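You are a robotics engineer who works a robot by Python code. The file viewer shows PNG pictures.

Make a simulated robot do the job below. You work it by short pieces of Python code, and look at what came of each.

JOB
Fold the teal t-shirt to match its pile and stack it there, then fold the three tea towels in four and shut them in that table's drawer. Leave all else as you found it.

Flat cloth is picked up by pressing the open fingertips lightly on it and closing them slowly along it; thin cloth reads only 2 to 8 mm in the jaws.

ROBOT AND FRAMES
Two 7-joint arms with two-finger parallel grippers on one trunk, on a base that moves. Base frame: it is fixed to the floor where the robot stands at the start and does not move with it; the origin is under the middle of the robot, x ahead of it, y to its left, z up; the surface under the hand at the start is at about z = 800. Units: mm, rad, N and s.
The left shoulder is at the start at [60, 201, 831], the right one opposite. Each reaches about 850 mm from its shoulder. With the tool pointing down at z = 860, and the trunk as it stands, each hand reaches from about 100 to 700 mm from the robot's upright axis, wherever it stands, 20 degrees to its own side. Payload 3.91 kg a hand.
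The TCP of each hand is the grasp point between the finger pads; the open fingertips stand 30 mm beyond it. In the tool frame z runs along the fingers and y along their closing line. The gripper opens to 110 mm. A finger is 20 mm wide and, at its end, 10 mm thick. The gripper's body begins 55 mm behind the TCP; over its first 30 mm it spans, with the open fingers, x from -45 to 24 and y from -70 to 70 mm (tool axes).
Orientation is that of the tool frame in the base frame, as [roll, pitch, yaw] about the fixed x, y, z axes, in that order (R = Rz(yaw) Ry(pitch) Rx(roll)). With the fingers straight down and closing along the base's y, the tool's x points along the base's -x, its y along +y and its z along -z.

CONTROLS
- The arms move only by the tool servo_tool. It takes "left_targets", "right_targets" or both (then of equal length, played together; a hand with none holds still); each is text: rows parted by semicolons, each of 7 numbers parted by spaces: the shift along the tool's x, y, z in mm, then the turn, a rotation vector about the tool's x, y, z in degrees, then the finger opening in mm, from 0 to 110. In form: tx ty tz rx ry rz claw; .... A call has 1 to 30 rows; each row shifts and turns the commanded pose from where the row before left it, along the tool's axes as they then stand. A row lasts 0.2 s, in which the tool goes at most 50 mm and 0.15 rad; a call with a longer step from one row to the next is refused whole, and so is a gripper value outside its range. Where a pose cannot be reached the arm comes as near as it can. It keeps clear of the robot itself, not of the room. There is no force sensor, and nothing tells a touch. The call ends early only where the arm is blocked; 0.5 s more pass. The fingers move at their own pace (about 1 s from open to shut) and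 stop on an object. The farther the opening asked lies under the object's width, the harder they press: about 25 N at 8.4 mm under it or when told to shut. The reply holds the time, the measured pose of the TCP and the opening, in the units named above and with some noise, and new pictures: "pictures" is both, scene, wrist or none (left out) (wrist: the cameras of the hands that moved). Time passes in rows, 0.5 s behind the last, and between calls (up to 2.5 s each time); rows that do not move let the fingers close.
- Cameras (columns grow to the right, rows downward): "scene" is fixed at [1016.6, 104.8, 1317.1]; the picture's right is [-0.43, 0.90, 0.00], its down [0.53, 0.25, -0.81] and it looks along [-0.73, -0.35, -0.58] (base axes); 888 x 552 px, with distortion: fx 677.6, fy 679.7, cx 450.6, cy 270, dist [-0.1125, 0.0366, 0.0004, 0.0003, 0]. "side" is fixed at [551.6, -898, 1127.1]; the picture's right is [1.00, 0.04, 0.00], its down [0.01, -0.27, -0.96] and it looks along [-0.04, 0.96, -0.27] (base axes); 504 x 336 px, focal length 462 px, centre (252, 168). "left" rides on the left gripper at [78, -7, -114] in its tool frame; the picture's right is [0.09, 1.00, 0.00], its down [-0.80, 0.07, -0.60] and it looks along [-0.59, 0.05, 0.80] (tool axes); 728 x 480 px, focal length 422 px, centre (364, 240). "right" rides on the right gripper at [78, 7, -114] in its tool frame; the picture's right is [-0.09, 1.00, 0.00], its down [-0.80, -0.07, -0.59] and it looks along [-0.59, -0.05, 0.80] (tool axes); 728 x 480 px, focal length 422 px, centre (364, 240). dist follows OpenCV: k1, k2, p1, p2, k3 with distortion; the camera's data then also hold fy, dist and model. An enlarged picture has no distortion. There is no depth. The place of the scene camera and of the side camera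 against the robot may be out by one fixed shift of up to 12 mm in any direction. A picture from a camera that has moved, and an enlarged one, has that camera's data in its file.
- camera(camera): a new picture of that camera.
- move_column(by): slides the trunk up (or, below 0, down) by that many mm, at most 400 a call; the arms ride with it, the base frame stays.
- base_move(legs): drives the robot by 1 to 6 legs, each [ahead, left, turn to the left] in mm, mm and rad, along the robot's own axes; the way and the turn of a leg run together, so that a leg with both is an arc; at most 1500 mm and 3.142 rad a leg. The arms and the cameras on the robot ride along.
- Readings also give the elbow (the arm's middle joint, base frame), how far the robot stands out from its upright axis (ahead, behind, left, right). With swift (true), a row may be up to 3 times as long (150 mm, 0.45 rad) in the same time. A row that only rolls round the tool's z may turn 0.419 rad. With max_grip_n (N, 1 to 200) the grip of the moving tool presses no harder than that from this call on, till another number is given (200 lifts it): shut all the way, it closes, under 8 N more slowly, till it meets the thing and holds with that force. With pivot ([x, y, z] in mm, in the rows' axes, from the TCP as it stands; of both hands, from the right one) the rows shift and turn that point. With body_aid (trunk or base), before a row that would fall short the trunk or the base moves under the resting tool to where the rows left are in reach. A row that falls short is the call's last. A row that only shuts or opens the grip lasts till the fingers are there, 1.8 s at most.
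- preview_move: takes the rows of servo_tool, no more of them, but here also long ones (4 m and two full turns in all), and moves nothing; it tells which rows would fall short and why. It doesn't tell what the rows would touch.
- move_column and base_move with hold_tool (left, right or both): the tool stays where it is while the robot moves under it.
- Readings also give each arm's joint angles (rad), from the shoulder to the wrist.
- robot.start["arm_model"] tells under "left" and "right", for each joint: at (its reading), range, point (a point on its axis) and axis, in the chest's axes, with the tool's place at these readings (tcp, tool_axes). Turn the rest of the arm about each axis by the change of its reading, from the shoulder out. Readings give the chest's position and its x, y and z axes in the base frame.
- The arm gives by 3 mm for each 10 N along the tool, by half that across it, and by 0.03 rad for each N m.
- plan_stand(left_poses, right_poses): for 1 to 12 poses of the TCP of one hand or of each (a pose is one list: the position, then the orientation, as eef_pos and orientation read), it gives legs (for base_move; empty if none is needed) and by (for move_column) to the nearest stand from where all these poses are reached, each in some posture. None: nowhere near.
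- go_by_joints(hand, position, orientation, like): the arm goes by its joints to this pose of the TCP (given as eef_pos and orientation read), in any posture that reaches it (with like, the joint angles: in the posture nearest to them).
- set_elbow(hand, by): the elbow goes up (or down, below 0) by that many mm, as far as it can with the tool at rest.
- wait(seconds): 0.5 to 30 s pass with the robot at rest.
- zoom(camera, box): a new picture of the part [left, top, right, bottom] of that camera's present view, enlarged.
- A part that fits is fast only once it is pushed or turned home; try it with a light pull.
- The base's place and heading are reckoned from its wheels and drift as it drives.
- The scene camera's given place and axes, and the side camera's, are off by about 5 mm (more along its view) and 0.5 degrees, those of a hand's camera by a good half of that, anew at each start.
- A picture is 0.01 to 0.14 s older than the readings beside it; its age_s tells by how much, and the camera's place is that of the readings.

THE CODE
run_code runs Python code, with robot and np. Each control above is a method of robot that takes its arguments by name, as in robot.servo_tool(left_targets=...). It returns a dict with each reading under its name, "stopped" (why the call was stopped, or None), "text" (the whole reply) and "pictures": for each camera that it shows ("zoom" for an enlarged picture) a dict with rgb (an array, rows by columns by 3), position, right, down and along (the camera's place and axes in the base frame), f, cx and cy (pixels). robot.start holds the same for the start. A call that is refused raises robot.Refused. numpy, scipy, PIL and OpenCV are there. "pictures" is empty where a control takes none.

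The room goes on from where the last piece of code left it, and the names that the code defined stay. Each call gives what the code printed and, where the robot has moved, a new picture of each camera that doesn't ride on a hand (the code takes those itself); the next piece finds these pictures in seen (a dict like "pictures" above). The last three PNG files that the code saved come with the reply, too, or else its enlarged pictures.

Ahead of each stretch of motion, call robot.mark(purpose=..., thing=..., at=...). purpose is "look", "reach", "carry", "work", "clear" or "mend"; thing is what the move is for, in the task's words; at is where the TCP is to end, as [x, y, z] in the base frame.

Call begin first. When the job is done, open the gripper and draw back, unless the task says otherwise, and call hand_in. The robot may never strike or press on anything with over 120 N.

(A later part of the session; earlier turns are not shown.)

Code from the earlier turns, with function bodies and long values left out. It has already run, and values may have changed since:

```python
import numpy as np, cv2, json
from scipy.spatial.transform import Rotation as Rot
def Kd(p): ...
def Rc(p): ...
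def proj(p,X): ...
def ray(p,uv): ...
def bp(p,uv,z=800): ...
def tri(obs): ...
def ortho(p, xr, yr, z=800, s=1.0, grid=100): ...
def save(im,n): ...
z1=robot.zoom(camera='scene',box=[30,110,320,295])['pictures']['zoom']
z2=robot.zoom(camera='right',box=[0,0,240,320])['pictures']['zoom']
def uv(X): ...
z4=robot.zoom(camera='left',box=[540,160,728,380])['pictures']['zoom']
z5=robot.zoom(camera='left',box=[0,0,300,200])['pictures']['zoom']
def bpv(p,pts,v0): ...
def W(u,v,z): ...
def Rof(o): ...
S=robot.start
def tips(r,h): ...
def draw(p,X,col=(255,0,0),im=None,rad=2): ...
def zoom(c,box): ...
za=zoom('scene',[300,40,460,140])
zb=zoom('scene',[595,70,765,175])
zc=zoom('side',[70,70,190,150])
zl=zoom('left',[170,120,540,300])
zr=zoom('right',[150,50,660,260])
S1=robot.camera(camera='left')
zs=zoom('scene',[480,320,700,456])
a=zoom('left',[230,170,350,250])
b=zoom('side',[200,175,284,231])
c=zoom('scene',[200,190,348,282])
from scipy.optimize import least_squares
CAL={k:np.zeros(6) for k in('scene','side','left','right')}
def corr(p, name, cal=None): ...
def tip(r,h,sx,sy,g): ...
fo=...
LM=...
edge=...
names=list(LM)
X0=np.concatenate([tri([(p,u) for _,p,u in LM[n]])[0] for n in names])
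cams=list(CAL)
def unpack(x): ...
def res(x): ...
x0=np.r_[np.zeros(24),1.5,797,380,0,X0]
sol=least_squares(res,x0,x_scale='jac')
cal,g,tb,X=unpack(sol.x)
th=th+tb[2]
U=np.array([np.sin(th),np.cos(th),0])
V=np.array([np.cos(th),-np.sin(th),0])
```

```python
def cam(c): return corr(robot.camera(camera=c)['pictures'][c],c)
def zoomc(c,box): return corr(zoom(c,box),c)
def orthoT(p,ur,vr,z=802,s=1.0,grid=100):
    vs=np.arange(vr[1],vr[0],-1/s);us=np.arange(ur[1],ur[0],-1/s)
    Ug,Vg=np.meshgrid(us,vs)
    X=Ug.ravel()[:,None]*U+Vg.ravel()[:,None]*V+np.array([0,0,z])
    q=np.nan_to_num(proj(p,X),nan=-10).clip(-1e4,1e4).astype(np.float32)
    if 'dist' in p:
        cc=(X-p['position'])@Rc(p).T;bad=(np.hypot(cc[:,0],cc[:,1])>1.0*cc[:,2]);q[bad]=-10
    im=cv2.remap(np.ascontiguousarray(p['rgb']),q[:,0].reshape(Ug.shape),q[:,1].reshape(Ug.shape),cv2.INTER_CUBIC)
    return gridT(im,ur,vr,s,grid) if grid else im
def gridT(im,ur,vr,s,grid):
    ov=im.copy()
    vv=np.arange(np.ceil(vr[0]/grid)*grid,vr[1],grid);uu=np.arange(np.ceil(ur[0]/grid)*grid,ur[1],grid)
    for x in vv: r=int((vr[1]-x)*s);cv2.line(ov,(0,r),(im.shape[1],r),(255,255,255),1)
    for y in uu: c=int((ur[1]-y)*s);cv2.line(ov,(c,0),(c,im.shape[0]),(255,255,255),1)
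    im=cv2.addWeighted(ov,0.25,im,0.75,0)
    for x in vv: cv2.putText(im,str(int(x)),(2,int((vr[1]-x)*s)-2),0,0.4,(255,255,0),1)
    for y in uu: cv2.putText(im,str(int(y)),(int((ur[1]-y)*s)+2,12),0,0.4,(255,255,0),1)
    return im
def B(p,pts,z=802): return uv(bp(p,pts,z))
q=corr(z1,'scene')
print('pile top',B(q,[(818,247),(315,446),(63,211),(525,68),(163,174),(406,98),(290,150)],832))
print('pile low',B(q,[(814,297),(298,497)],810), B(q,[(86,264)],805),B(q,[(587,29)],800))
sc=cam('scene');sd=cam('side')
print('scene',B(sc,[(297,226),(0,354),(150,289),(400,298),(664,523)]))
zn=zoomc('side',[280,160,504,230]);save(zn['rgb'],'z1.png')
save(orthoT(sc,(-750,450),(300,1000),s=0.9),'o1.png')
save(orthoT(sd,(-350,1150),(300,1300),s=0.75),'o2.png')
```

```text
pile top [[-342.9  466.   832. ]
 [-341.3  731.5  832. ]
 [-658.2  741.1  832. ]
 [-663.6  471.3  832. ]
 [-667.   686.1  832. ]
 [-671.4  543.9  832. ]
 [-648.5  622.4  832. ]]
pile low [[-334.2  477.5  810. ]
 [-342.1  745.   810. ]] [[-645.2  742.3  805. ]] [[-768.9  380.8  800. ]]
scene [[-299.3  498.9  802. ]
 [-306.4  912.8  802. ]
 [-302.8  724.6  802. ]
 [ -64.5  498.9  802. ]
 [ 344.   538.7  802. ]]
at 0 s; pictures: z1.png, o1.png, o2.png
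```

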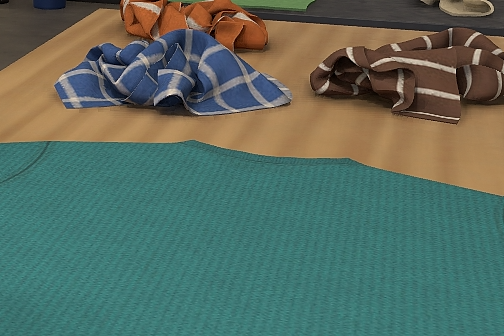

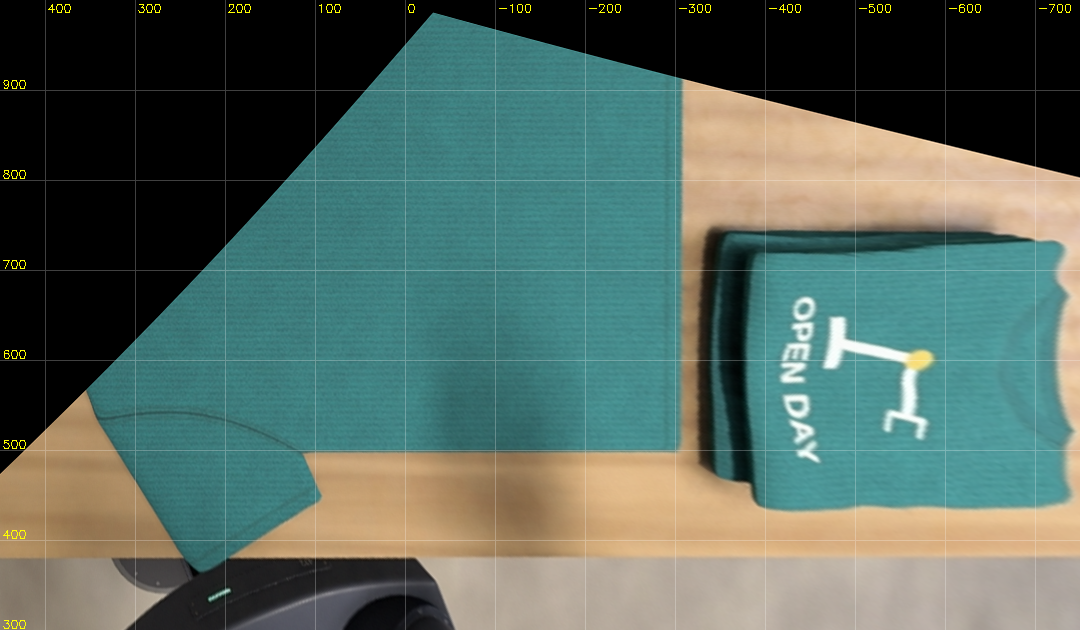

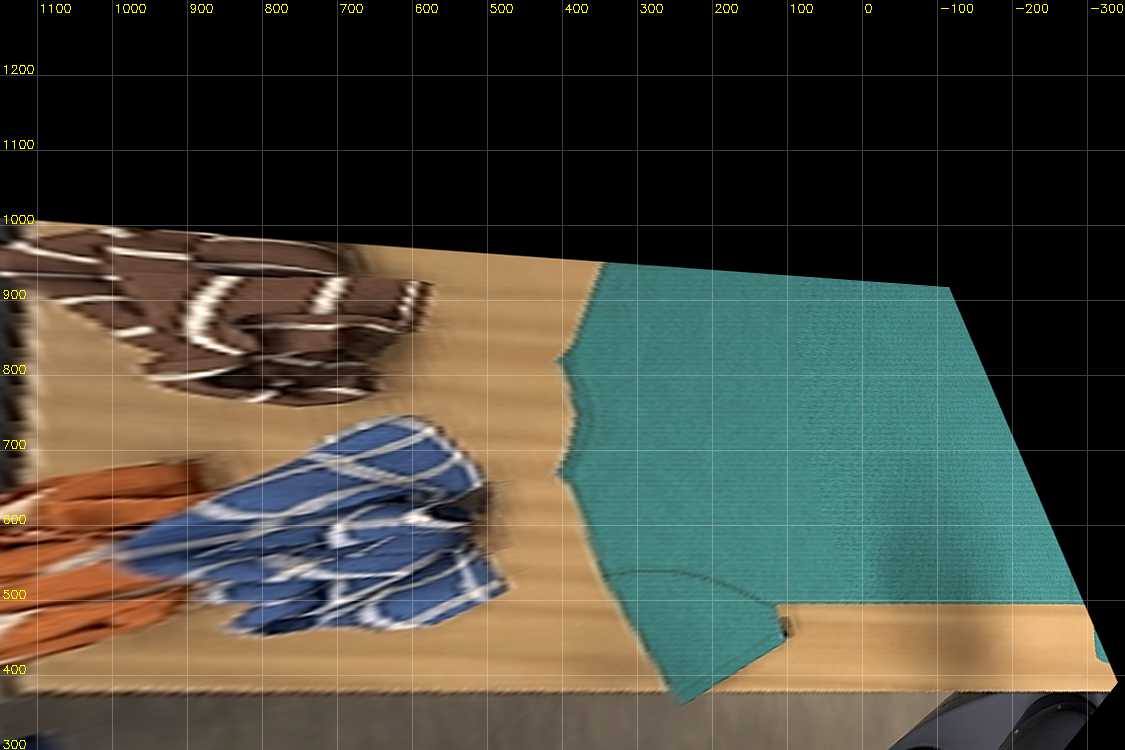

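```python
from scipy.spatial.transform import Slerp
from scipy.interpolate import PchipInterpolator
Z=np.array([0,0,1.])
DR={'R':np.eye(3),'t':np.zeros(3)}   # true = R @ reported + t (wheel drift)
def toTrue(p,R): return DR['R']@p+DR['t'],DR['R']@R
def toRep(p,R): return DR['R'].T@(p-DR['t']),DR['R'].T@R
def corrD(p,name):
    q=corr(p,name)
    if name in('left','right'):
        q['position']=DR['R']@q['position']+DR['t']
        for k in('right','down','along'): q[k]=DR['R']@q[k]
    return q
def cam(c): return corrD(robot.camera(camera=c)['pictures'][c],c)
def zoomc(c,box): return corrD(zoom(c,box),c)
def rv(ax,deg): return Rot.from_rotvec(np.asarray(ax,float)/np.linalg.norm(ax)*np.radians(deg)).as_matrix()
def ori(yaw=0,tilt=0,fwd=0,lat=0):
    # yaw about z from 'closing along the table edge'; tilt about the closing line; fwd: fingers lean to +v; lat: fingers lean to +u
    R0=np.array([-V,U,-Z]).T
    R=rv(Z,yaw)@R0
    R=rv(R[:,1],-tilt)@R
    return rv(V,lat)@rv(U,-fwd)@R
class Po:
    def __init__(s,tip,R,o): s.tip=np.array(tip,float);s.R=R;s.o=float(o)
    @property
    def tcp(s): return s.tip-30*s.R[:,2]
    def mv(s,u=0,v=0,z=0,o=None,R=None): return Po(s.tip+u*U+v*V+z*Z,s.R if R is None else R,s.o if o is None else o)
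    def __repr__(s): return 'tip(u,v,z)=%s dir=%s y=%s o=%.1f'%(uv(s.tip)[0],np.round([s.R[:,2]@U,s.R[:,2]@V,s.R[2,2]],3),np.round([s.R[:,1]@U,s.R[:,1]@V,s.R[2,1]],3),s.o)
def po(u,v,z,o,**k): return Po(W(u,v,z),ori(**k),o)
ST={'last':robot.start};CMD={}
def meas(h,r=None):
    r=r or ST['last'];p,R=toTrue(np.array(r[h+'_eef_pos']),Rof(r[h+'_orientation']))
    return Po(p+30*R[:,2],R,r[h+'_opening'])
def sync(hs=('left','right')):
    for h in hs:
        m=meas(h);m.o=CMD[h].o if h in CMD else 110;CMD[h]=m
sync()
def rows(h,ps,start=None):
    a=start or CMD[h];out=[]
    for b in ps:
        t=a.R.T@(b.tcp-a.tcp);w=np.degrees(Rot.from_matrix(a.R.T@b.R).as_rotvec())
        out.append('%.2f %.2f %.2f %.3f %.3f %.3f %.1f'%(*t,*w,np.clip(b.o,0,110)));a=b
    return '; '.join(out)
def dist(a,b,vm,wm): return max(np.linalg.norm(a.tcp-b.tcp)/vm,np.linalg.norm(Rot.from_matrix(a.R.T@b.R).as_rotvec())/wm,abs(a.o-b.o)/25,1e-3)
def plan(L=None,R=None,vm=42,wm=0.125,ease=True,start=None,n=None):
    hs={h:[(start or CMD)[h]]+list(w) for h,w in(('left',L),('right',R)) if w}
    k=len(next(iter(hs.values())));assert all(len(w)==k for w in hs.values())
    s=np.r_[0,np.cumsum([max(dist(w[i],w[i+1],vm,wm) for w in hs.values()) for i in range(k-1)])]
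    N=n or max(1,int(np.ceil(s[-1]+(1.2 if ease and s[-1]>1 else 0))))
    while True:
        wt=np.ones(N)
        if ease and N>=3: wt[0]=.55;wt[-1]=.4
        t=np.minimum(np.cumsum(wt)/wt.sum()*s[-1],s[-1]);out={};ok=True
        for h,w in hs.items():
            P_=PchipInterpolator(s,np.array([[p.tip@U,p.tip@V,p.tip[2]] for p in w]))(t)
            Rs=Slerp(s,Rot.from_matrix([p.R for p in w]))(t).as_matrix();os_=np.interp(t,s,[p.o for p in w])
            out[h]=[Po(W(*a),b,c) for a,b,c in zip(P_,Rs,os_)]
            ok&=all(dist(Po(a.tip,a.R,0),Po(b.tip,b.R,0),49,0.147)<=1 for a,b in zip([w[0]]+out[h][:-1],out[h]))
        if ok: return out
        N+=1
def cat(*pl): return {h:sum((p[h] for p in pl),[]) for h in pl[0]}
def ends(pl): return {**CMD,**{h:p[-1] for h,p in pl.items()}}
def pv(pl):
    r=robot.preview_move(**{h+'_targets':rows(h,p[:30]) for h,p in pl.items()});print('preview(%d):'%len(next(iter(pl.values()))),r['text']);return r
def report(r):
    ST['last']=r
    x,y,hd=r['robot x, y, heading'];c=DR['R']@np.array(r['chest position'])+DR['t']
    print('t',r['time'],'stopped',r['stopped'],'| chest',uv(c)[0],'hd',round(np.degrees(hd+th),1))
    for h in('left','right'):
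        m=meas(h);d=m.tip-CMD[h].tip
        print(' ',h,m,'err',uv(d)[0],'elb',uv(r[h+'_elbow'])[0],'q',np.round(r[h+'_joint angles'],2))
def go(pl,**kw):
    n=len(next(iter(pl.values())));i=0
    while i<n:
        m=min(30,n-i)
        r=robot.servo_tool(**{h+'_targets':rows(h,p[i:i+m]) for h,p in pl.items()},**kw)
        for h,p in pl.items(): CMD[h]=p[i+m-1]
        i+=m
        extra=[l for l in r['text'].split('\n') if ':' not in l or l.split(':')[0] not in robot.start]
        if extra: print('NOTE',extra)
        if r['stopped']: break
    report(r);return r
def mark(purpose,thing,p): robot.mark(purpose=purpose,thing=thing,at=[float(round(x,1)) for x in toRep(p.tcp,p.R)[0]])
def base_to(u,v,hd=0,**kw):
    r=ST['last'];c=DR['R']@np.array(r['chest position'])+DR['t'];ax=DR['R']@np.array(r['chest axes'][0])
    h0=np.arctan2(ax[1],ax[0]);d=(W(u,v,0)-c)[:2];dh=(-th+np.radians(hd))-h0
    hm=h0+dh/2;k=1 if abs(dh)<1e-3 else (dh/2)/np.sin(dh/2)
    leg=[float(k*(d[0]*np.cos(hm)+d[1]*np.sin(hm))),float(k*(-d[0]*np.sin(hm)+d[1]*np.cos(hm))),float(dh)]
    r=robot.base_move(legs=[leg],**kw);ST['last']=r;sync();print('leg',np.round(leg,3));report(r);return r
gR=po(-268,532,800,50,yaw=90)
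mark('reach','teal t-shirt',gR)
r=base_to(-15,10,0)
print(r['text'])
```

```text
leg [  5.26  -16.614  -0.37 ]
t 1.6 stopped None | chest [-15.2   8.8 831.1] hd -0.3
  left tip(u,v,z)=[  13.   316.5 1004. ] dir=[ 0.003 -0.002 -1.   ] y=[1.    0.006 0.003] o=109.7 err [0. 0. 0.] elb [ 245.7  124.  1159.6] q [-0.79  0.23  0.12  1.35 -0.25  1.83  0.88]
  right tip(u,v,z)=[-330.   363.5  999.4] dir=[-0.    -0.003 -1.   ] y=[ 1.     0.007 -0.   ] o=110.2 err [0. 0. 0.] elb [-332.6   60.3 1148.4] q [-0.07 -0.01  0.04  1.32 -0.36  1.86  0.02]
time: 1.6
left_eef_pos: [299.8, -102.3, 1034.0]
left_orientation: [3.139, -0.002, 2.766]
left_opening: 109.7
left_joint angles: [-0.789, 0.232, 0.122, 1.354, -0.248, 1.833, 0.881]
left_elbow: [204.4, 184.3, 1159.6]
right_eef_pos: [219.8, -439.0, 1029.4]
right_orientation: [3.142, -0.003, 2.765]
right_opening: 110.2
right_joint angles: [-0.07, -0.014, 0.045, 1.325, -0.361, 1.855, 0.017]
right_elbow: [-63.9, -331.9, 1148.4]
trunk travel left (down, up): [-275.0, 315.0]
robot x, y, heading: [0.9, -18.4, -0.375]
stands out: [401.0, 287.0, 341.0, 383.0]
chest position: [2.7, -17.3, 831.1]
chest axes: [[0.9305, -0.3663, -0.0011], [0.3663, 0.9305, 0.0004], [0.0009, -0.0008, 1.0]]
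at 2 s; pictures: scene, side
```

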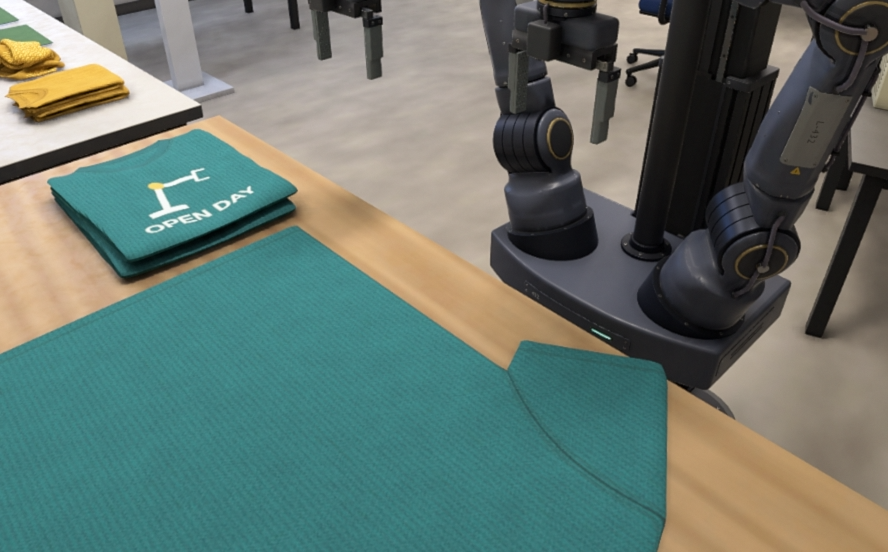

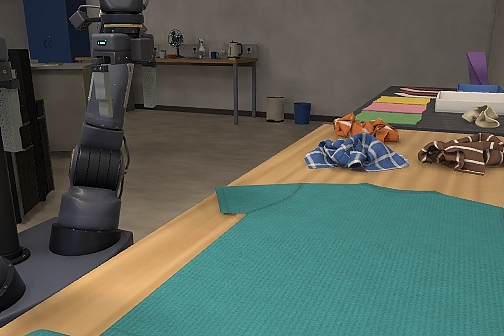

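```python
def tipsT(h,g=1.2):
    m=meas(h);o=m.o/2+g
    return np.array([m.tip+m.R@np.array([sx*9.5,sy*o,0]) for sy in(-1,1) for sx in(-1,1)])
def zoomAt(c,X,w=150):
    p=cam(c);q=proj(p,X).mean(0);H,Wd=p['rgb'].shape[:2];h=w*H/Wd
    x0=np.clip(q[0]-w/2,0,Wd-w);y0=np.clip(q[1]-h/2,0,H-h)
    return zoomc(c,[x0,y0,x0+w,y0+h])
def tile(ims,nc=2,w=None):
    H=max(i.shape[0] for i in ims);Wd=max(i.shape[1] for i in ims)
    ims=[np.pad(i,((0,H-i.shape[0]),(0,Wd-i.shape[1]),(0,0))) for i in ims]
    while len(ims)%nc: ims.append(np.zeros_like(ims[0]))
    return np.vstack([np.hstack(ims[i:i+nc]) for i in range(0,len(ims),nc)])
fa=zoomAt('scene',tipsT('left'));fb=zoomAt('scene',tipsT('right'))
save(tile([draw(fa,tipsT('left')),draw(fb,tipsT('right'))]),'z1.png')
L=cam('left');R_=cam('right')
save(tile([orthoT(L,(-300,450),(330,630),s=1.4),orthoT(R_,(-750,0),(330,630),s=1.4)],1),'o1.png')
save(tile([L['rgb'],R_['rgb']]),'z2.png')
d=np.array([0.549,0.836]);nn=np.array([-0.836,0.549])
sp=np.array([230.7,366.6])+34*d
cL=sp+nn*(8+25)
gL=po(cL[0],cL[1],800,50,yaw=33.3);gR=po(-270,499+8+25,800,50,yaw=90);print(gL,gR)
pl=plan([gL.mv(z=70),gL.mv(z=25)],[gR.mv(z=70),gR.mv(z=25)]);pv(pl);
```

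```text
tip(u,v,z)=[221.8 413.1 800. ] dir=[ 0.  0. -1.] y=[ 0.836 -0.549  0.   ] o=50.0 tip(u,v,z)=[-270.  532.  800.] dir=[ 0.  0. -1.] y=[ 0. -1.  0.] o=50.0
preview(15): every row is in reach
at 2 s; pictures: scene, side, z1.png, o1.png, z2.png
```

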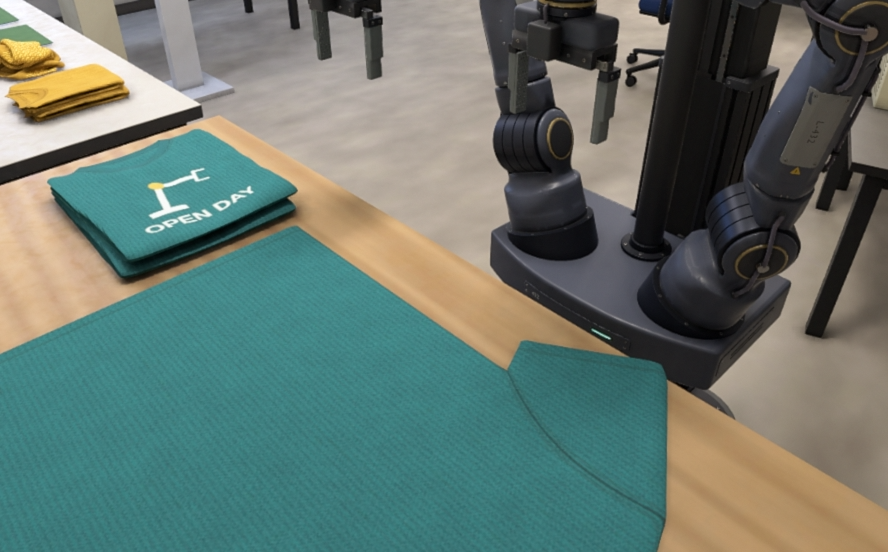

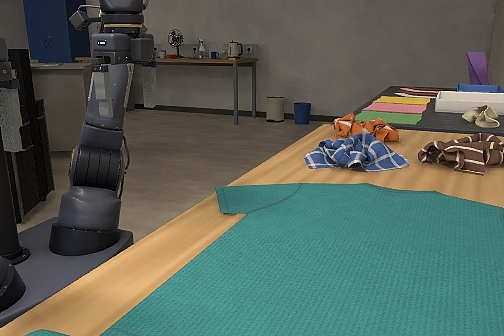

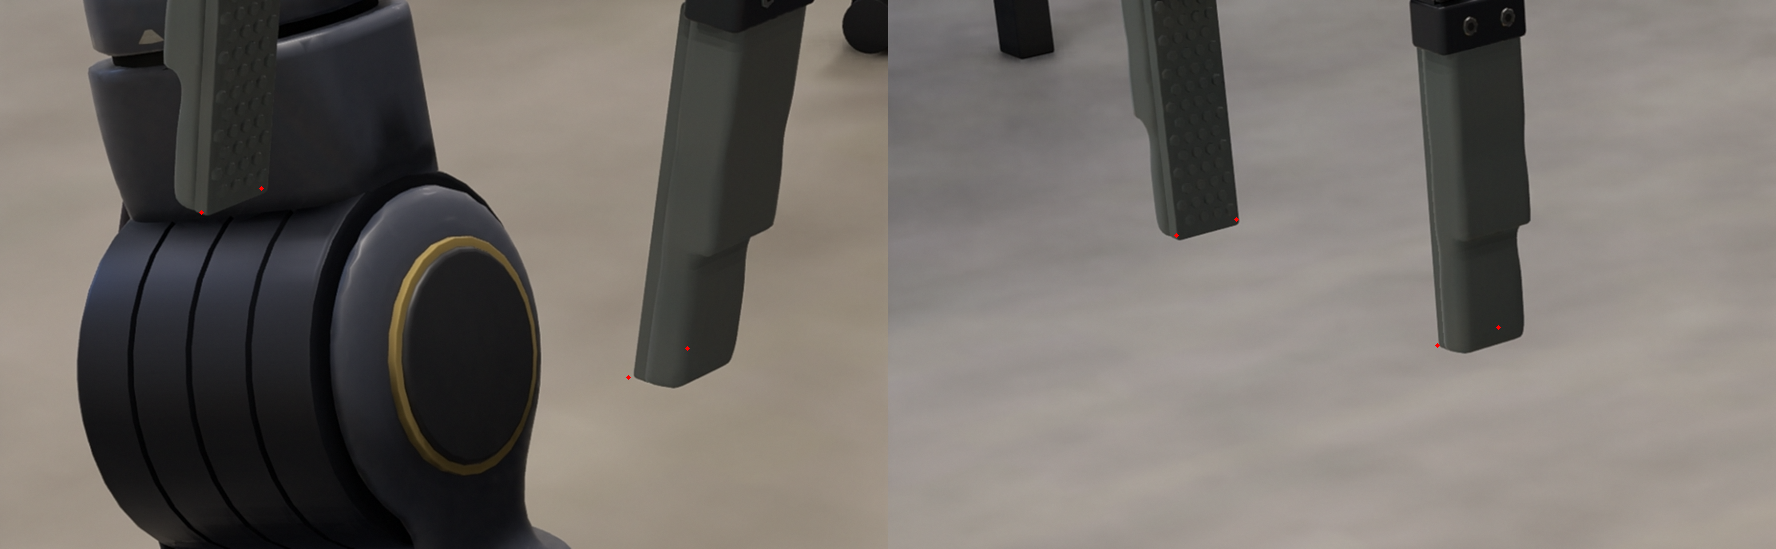

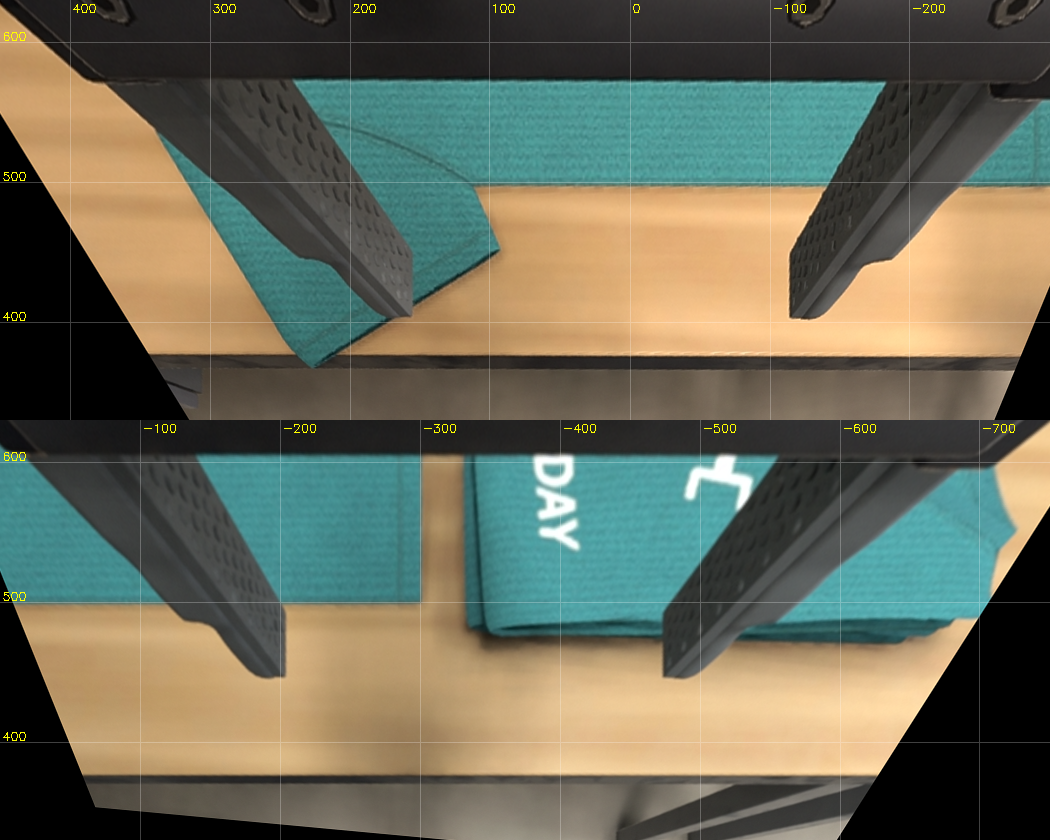

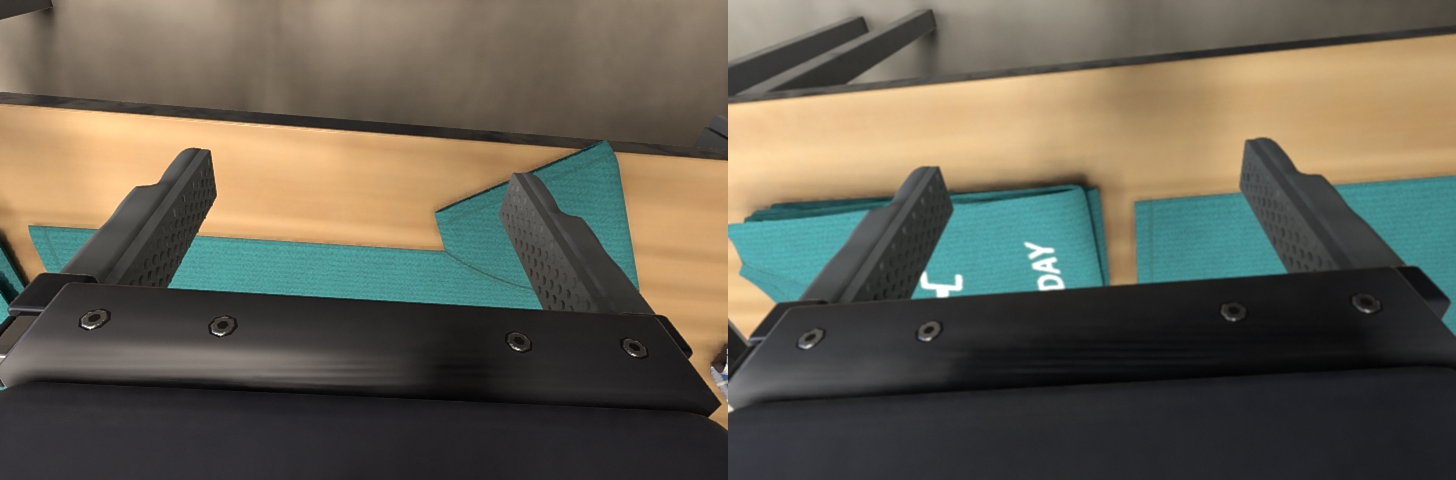

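```python
mark('reach','teal t-shirt',gR)
p1=plan([gL.mv(z=70),gL.mv(z=12)],[gR.mv(z=70),gR.mv(z=12)])
p2=plan([gL],[gR],start=ends(p1),n=2)
r=go(cat(p1,p2))
def hands(n='h.png'):
    global L,R_
    L=cam('left');R_=cam('right');save(tile([L['rgb'][::-1,::-1],R_['rgb'][::-1,::-1]]),n)
hands()
fa=zoomAt('scene',tipsT('left'));fb=zoomAt('scene',tipsT('right'))
save(tile([fa['rgb'],fb['rgb']]),'z1.png')
```

```text
NOTE ["left joints allow a turn about the tool's z of: [3.84, -2.269]", "right joints allow a turn about the tool's z of: [5.411, -1.745]"]
t 5.6 stopped None | chest [-14.9   8.8 831.4] hd -0.2
  left tip(u,v,z)=[223.3 414.4 802.1] dir=[-0.004  0.006 -1.   ] y=[ 0.835 -0.55  -0.007] o=49.8 err [1.6 1.3 2.1] elb [ 282.7  126.1 1149.5] q [-0.3   0.18 -0.23  1.82 -0.33  1.2   0.79]
  right tip(u,v,z)=[-266.5  530.4  802.5] dir=[ 0.003  0.002 -1.   ] y=[-0.002 -1.    -0.002] o=49.8 err [ 3.5 -1.6  2.5] elb [-336.1  232.1 1104.7] q [ 0.09  0.51  0.22  1.35 -0.46  1.36 -1.36]
at 6 s; pictures: scene, side, h.png, z1.png
```

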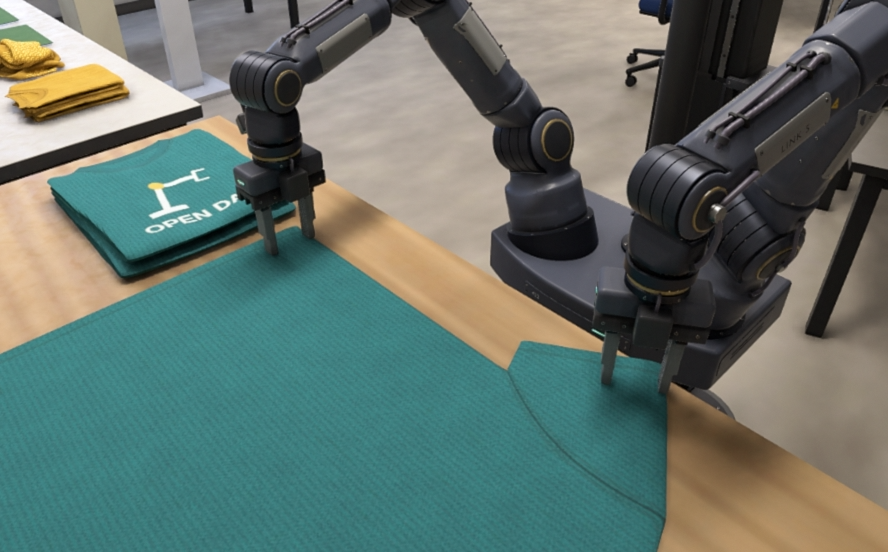

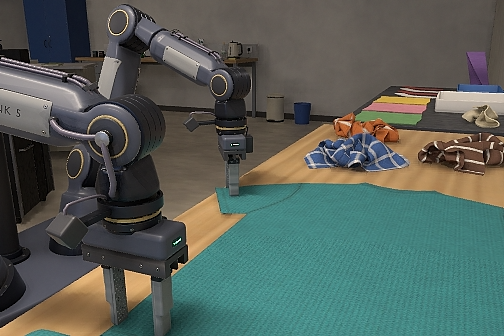

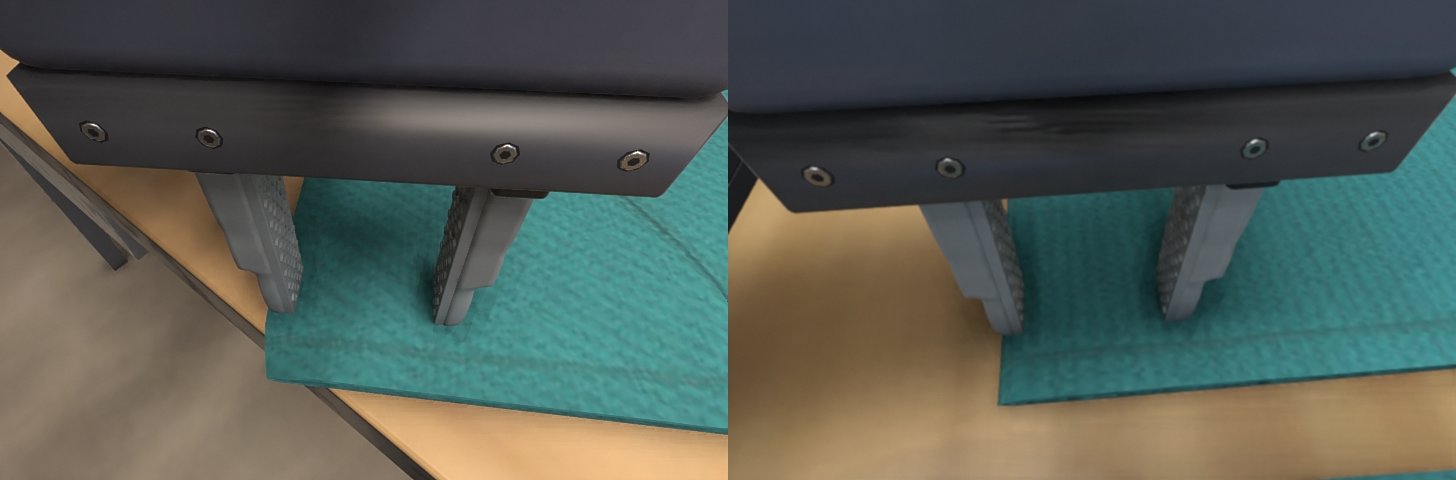

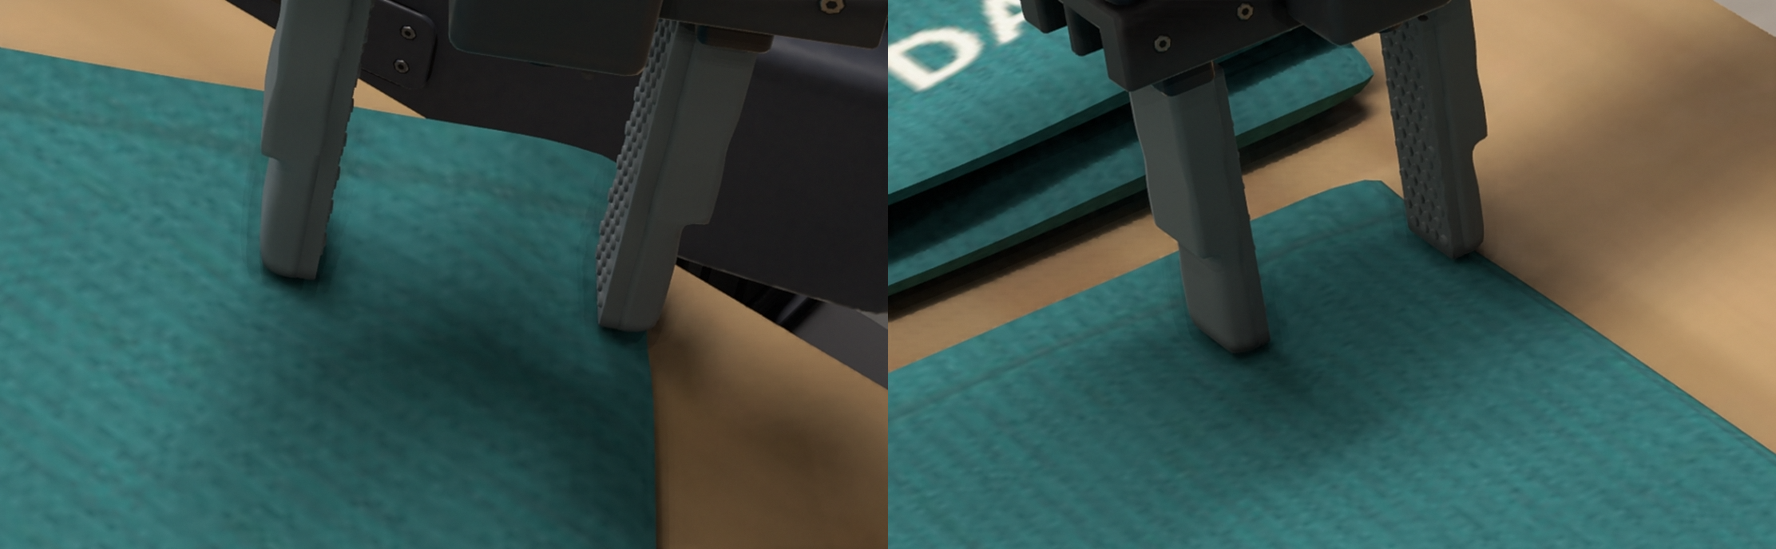

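```python
def pinch(spec,step=5,dz=0,hold=2):
    # spec: hand -> fraction f: +1 keeps the tool's +y finger still, -1 the -y finger, 0 closes evenly
    n=int(max(CMD[h].o for h in spec)/step);out={}
    for h,f in spec.items():
        a=CMD[h];ps=[]
        for i in range(1,n+1):
            o=a.o*(1-i/n);ps.append(Po(a.tip+Z*dz+a.R[:,1]*f*(a.o-max(o,5))/2,a.R,o))
        out[h]=ps+[ps[-1]]*hold
    return out
mark('reach','teal t-shirt',CMD['right'])
r=go(pinch({'left':-1,'right':-1},dz=-0.7))
hands()
fa=zoomAt('scene',tipsT('left'));fb=zoomAt('scene',tipsT('right'))
save(tile([fa['rgb'],fb['rgb']]),'z1.png')
```

```text
NOTE ["left joints allow a turn about the tool's z of: [4.014, -2.269]", "right joints allow a turn about the tool's z of: [5.236, -1.745]"]
t 13.1 stopped None | chest [-14.7   8.5 831.1] hd -0.2
  left tip(u,v,z)=[205.  424.7 803.3] dir=[-0.     0.004 -1.   ] y=[ 0.832 -0.554 -0.003] o=6.5 err [ 2.1 -0.8  4. ] elb [ 274.7  139.  1148.5] q [-0.33  0.22 -0.21  1.78 -0.32  1.2   0.84]
  right tip(u,v,z)=[-267.7  553.9  803.4] dir=[-0.004  0.005 -1.   ] y=[-0.004 -1.    -0.005] o=5.8 err [ 2.3 -0.6  4.1] elb [-330.4  250.3 1093.1] q [ 0.08  0.58  0.22  1.24 -0.48  1.39 -1.38]
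at 13 s; pictures: scene, side, h.png, z1.png
```

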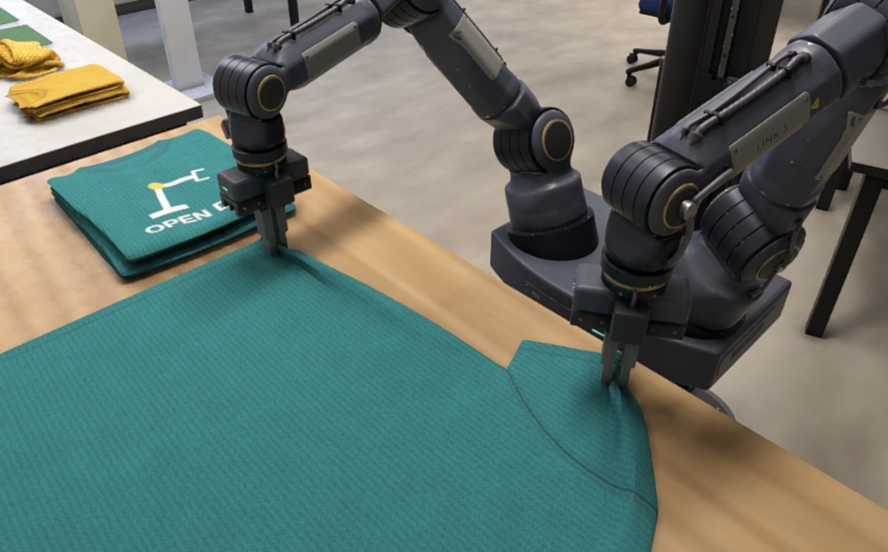

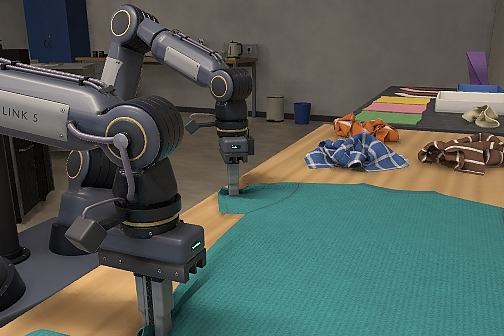

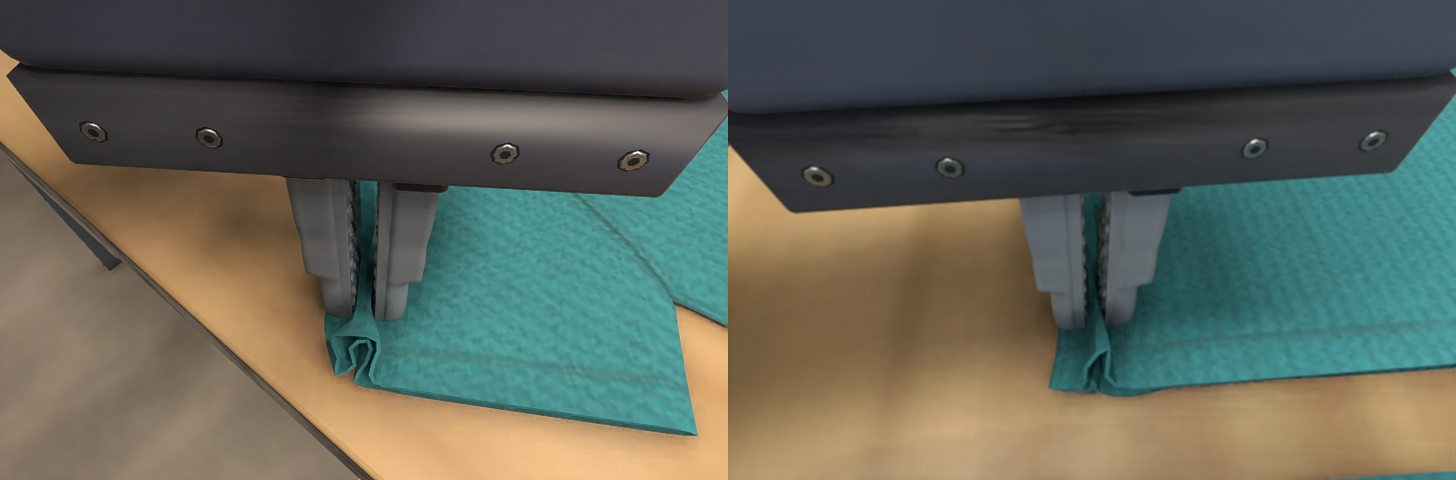

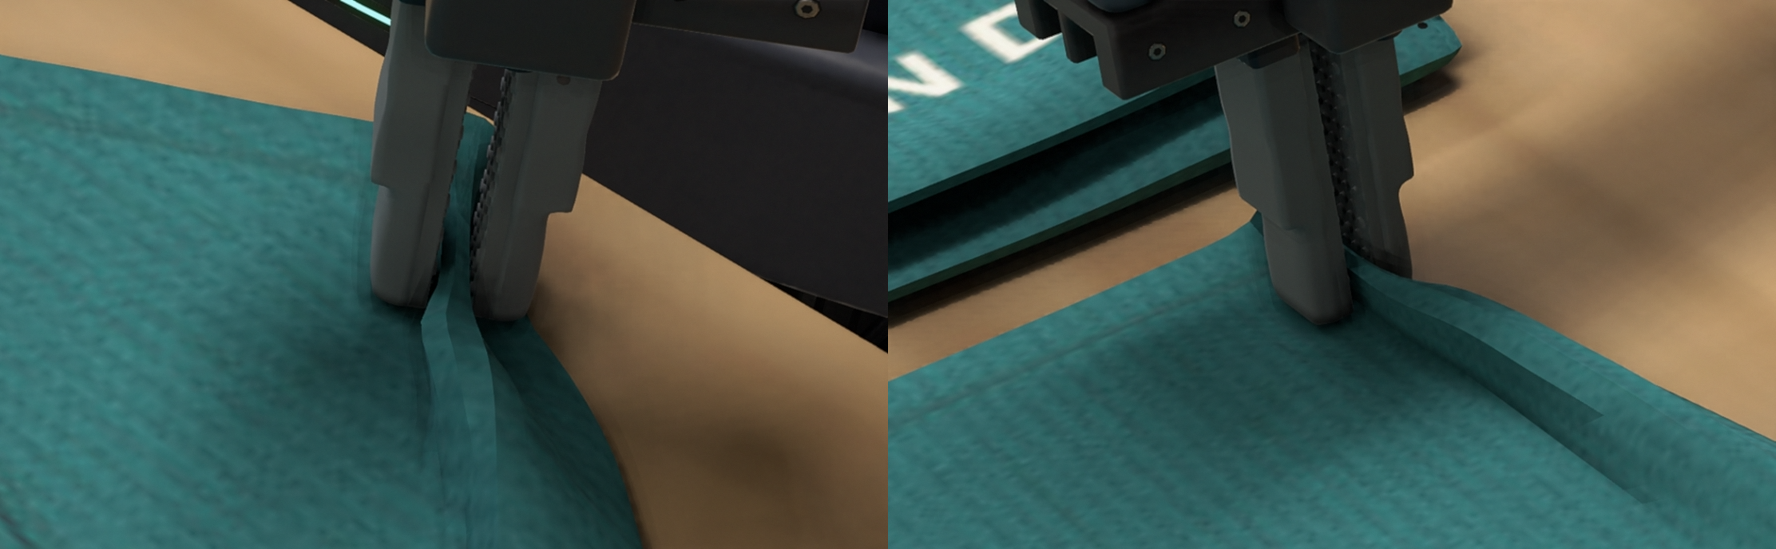

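```python
def report(r):
    ST['last']=r
    x,y,hd=r['robot x, y, heading'];c=DR['R']@np.array(r['chest position'])+DR['t']
    print('t',r['time'],'stopped',r['stopped'],'| chest',uv(c)[0],'hd',round(np.degrees(hd+th),1))
    for h in('left','right'):
        m=meas(h);d=m.tip-CMD[h].tip
        print(' ',h,m,'err',uv(d)[0],'elb',uv(r[h+'_elbow'])[0],'q',np.round(r[h+'_joint angles'],2))
def go(pl,**kw):
    n=len(next(iter(pl.values())));i=0
    while i<n:
        m=min(30,n-i)
        r=robot.servo_tool(**{h+'_targets':rows(h,p[i:i+m]) for h,p in pl.items()},**kw)
        for h,p in pl.items(): CMD[h]=p[i+m-1]
        i+=m
        extra=[l for l in r['text'].split('\n') if (':' not in l or l.split(':')[0] not in robot.start) and 'allow a turn' not in l]
        if extra: print('NOTE',extra)
        if r['stopped']: break
    report(r);return r
a,b_=CMD['left'],CMD['right']
Lw=[a.mv(v=-15,z=18),a.mv(v=-138,z=22)];Rw=[b_.mv(v=-15,z=18),b_.mv(v=-138,z=22)]
mark('work','teal t-shirt',Rw[-1])
pl=plan(Lw,Rw,vm=22);pv(pl)
r=go(pl)
def top(ur=(-750,500),vr=(250,1050),s=0.85,z=803,n='o1.png'):
    global sc,sd
    sc=cam('scene');sd=cam('side')
    a=orthoT(sc,ur,vr,z,s,0);b=orthoT(sd,ur,vr,z,s,0);m=a.sum(2)<10;a[m]=b[m]
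    save(gridT(a,ur,vr,s,100),n)
top();hands()
```

```text
preview(8): every row is in reach
t 15.9 stopped None | chest [-14.8   8.8 831.1] hd -0.2
  left tip(u,v,z)=[204.1 286.5 822. ] dir=[ 0.001  0.002 -1.   ] y=[ 0.832 -0.554 -0.001] o=3.3 err [ 1.1 -1.   0.7] elb [ 327.     8.9 1132.7] q [-0.42 -0.2  -0.12  2.14 -0.37  1.33  1.  ]
  right tip(u,v,z)=[-268.1  416.6  822.8] dir=[ 0.004  0.001 -1.   ] y=[-0.004 -1.    -0.001] o=4.9 err [1.9 0.1 1.5] elb [-338.3  121.9 1141. ] q [ 0.12  0.16  0.23  1.75 -0.4   1.3  -1.35]
at 16 s; pictures: scene, side, o1.png, h.png
```

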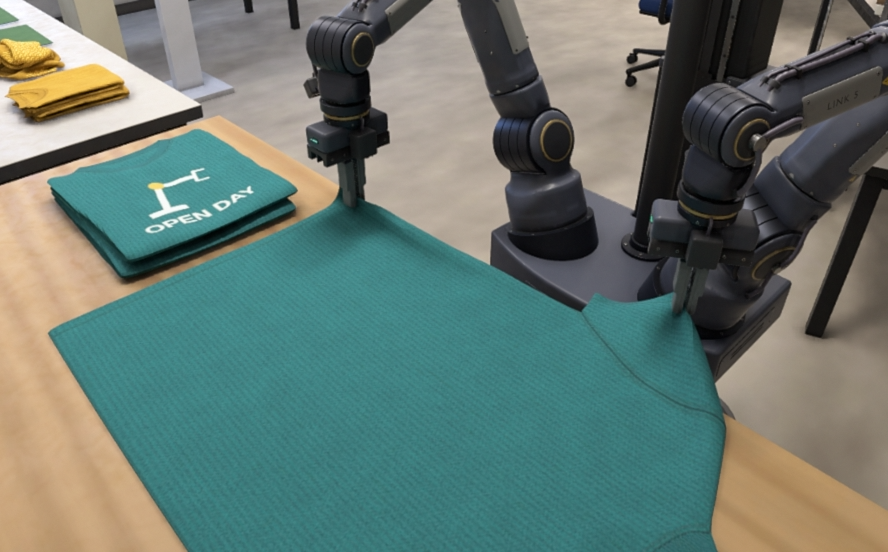

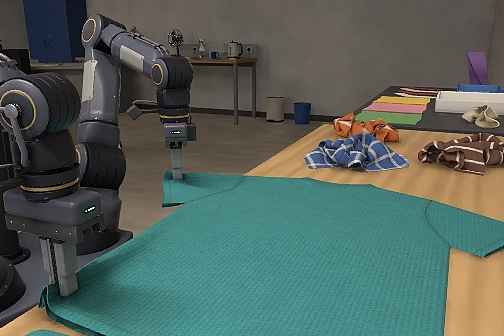

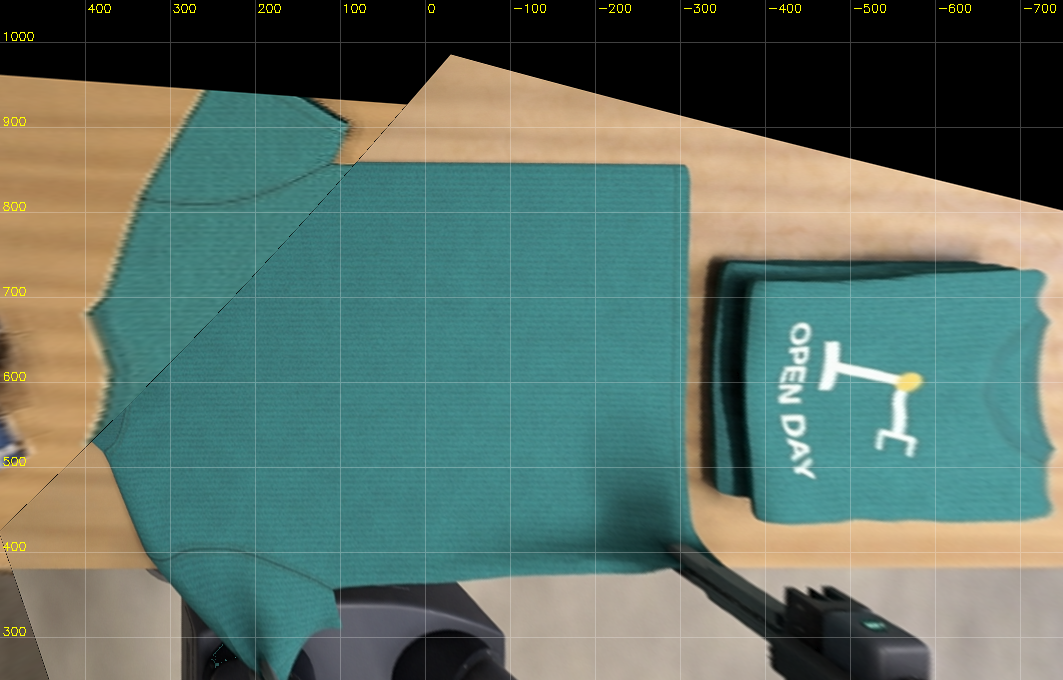

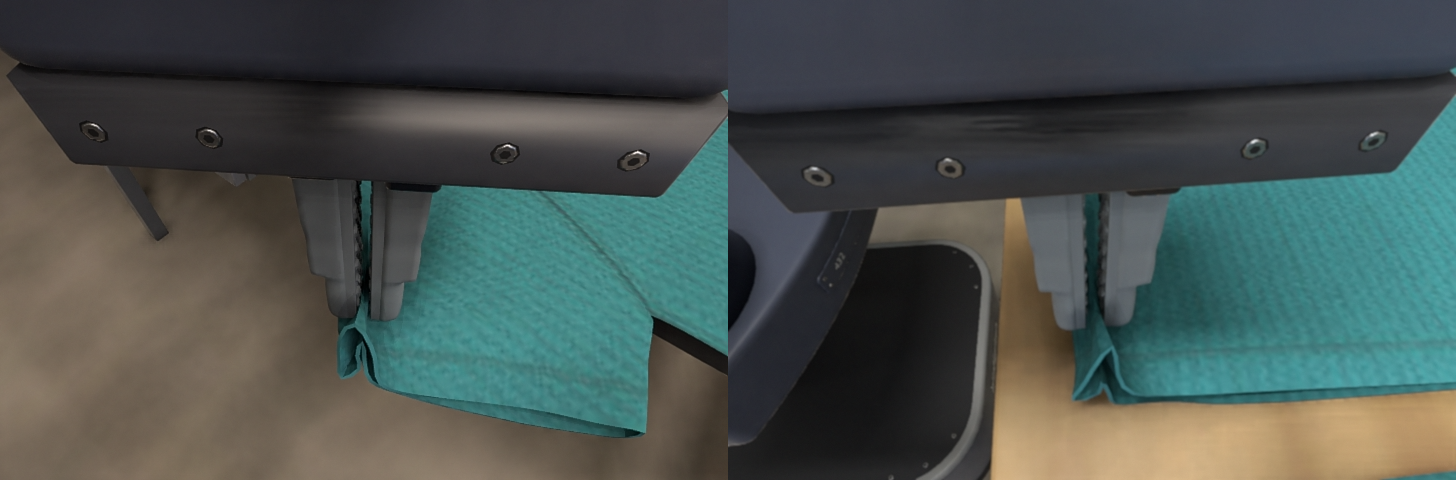

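```python
c1=zoomc('scene',[470,170,810,400]);c2=zoomc('side',[0,180,180,300])
save(c1['rgb'],'z1.png');save(c2['rgb'],'z2.png')
c3=zoomc('side',[400,180,504,270]);save(c3['rgb'],'z3.png')
```

```text
at 16 s; pictures: z1.png, z2.png, z3.png
```

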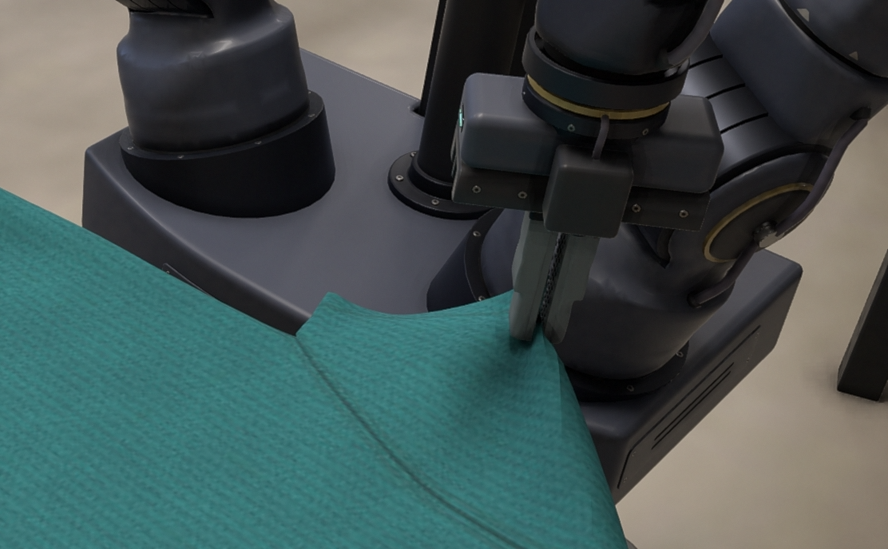

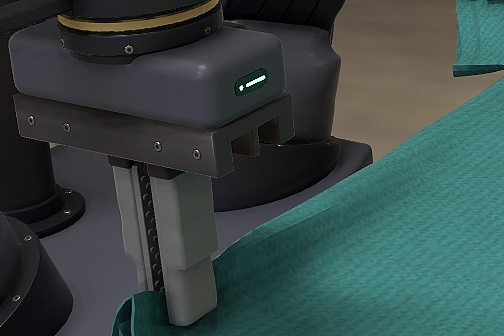

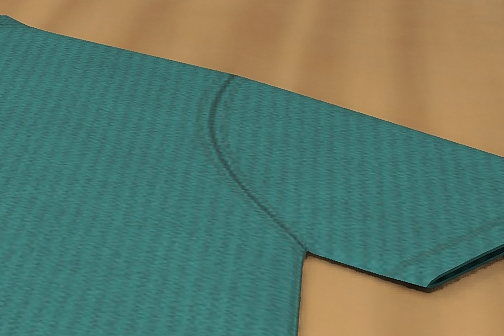

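```python
X_,e=tri([(c1,(622,447)),(c2,(370,148))]);print('chest corner',uv(X_),e)
for zz in (630,645,660): print(zz,B(c1,[(622,447),(86,152),(801,267)],zz))
print('far sleeve',B(c3,[(233,74),(503,156),(305,251),(427,287),(503,246)],803))
F=475;zf=806
def nearfold(phi):
    a=np.radians(phi);k=phi/180
    rl=183*(1-0.10*np.sin(a));rr=55*(1-0.03*np.sin(a))
    zl=max(zf+rl*np.sin(a),819);zr=max(zf+rr*np.sin(a),819)
    return (po(203,F-rl*np.cos(a),zl,0,yaw=33.3-66.6*k,tilt=-35*max(0,(phi-45)/135)),
            po(-269,F-rr*np.cos(a),zr,0,yaw=90,fwd=-38*max(0,(phi-30)/150)))
w=[nearfold(p) for p in (25,50,75,100)]
pl=plan([x[0] for x in w],[x[1] for x in w],vm=30);pv(pl)
mark('work','teal t-shirt',nearfold(180)[1])
r=go(pl);hands()
```

```text
chest corner [[216.  138.2 658.4]] [array([ 1.8, -4.3]), array([2. , 2.5])]
630 [[ 206.5  109.6  630. ]
 [-273.2  104.2  630. ]
 [ 201.3 -166.4  630. ]]
645 [[ 212.1  127.   645. ]
 [-257.3  121.8  645. ]
 [ 206.9 -143.   645. ]]
660 [[ 217.7  144.4  660. ]
 [-241.4  139.2  660. ]
 [ 212.6 -119.7  660. ]]
far sleeve [[334.5 817.8 803. ]
 [259.1 945.3 803. ]
 [106.8 858.7 803. ]
 [ 89.7 905.2 803. ]
 [145.3 937.  803. ]]
preview(11): left hand would fall short: row 10, 11 (row 10: joint 6 at its end (1 is at the shoulder); short by 8.0 mm and 0.017 rad; the last pose is in reach with the trunk moved by 50.0 mm; with body_aid the robot looks for a place from which the rows are in reach)
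NOTE ['left hand out of reach, approached as far as the arm can: row 10 (row 10: joint 6 at its end (1 is at the shoulder); short by 8.0 mm and 0.017 rad)']
t 18.8 stopped None | chest [-14.7  11.  831.6] hd -0.2
  left tip(u,v,z)=[205.  482.1 970.8] dir=[ 0.009 -0.215 -0.977] y=[1.    0.021 0.004] o=3.3 err [  2.  -21.6   2.3] elb [ 196.6  228.  1132.5] q [-0.53  0.57 -0.63  0.86 -0.04  2.01 -0.04]
  right tip(u,v,z)=[-267.2  479.6  860.2] dir=[ 0.001 -0.287 -0.958] y=[-0.005 -0.958  0.287] o=4.6 err [ 1.8 -4.7  1.6] elb [-329.7  239.4 1104.1] q [ 0.04  0.53  0.22  1.16 -0.4   1.8  -1.39]
at 19 s; pictures: scene, side, h.png
```

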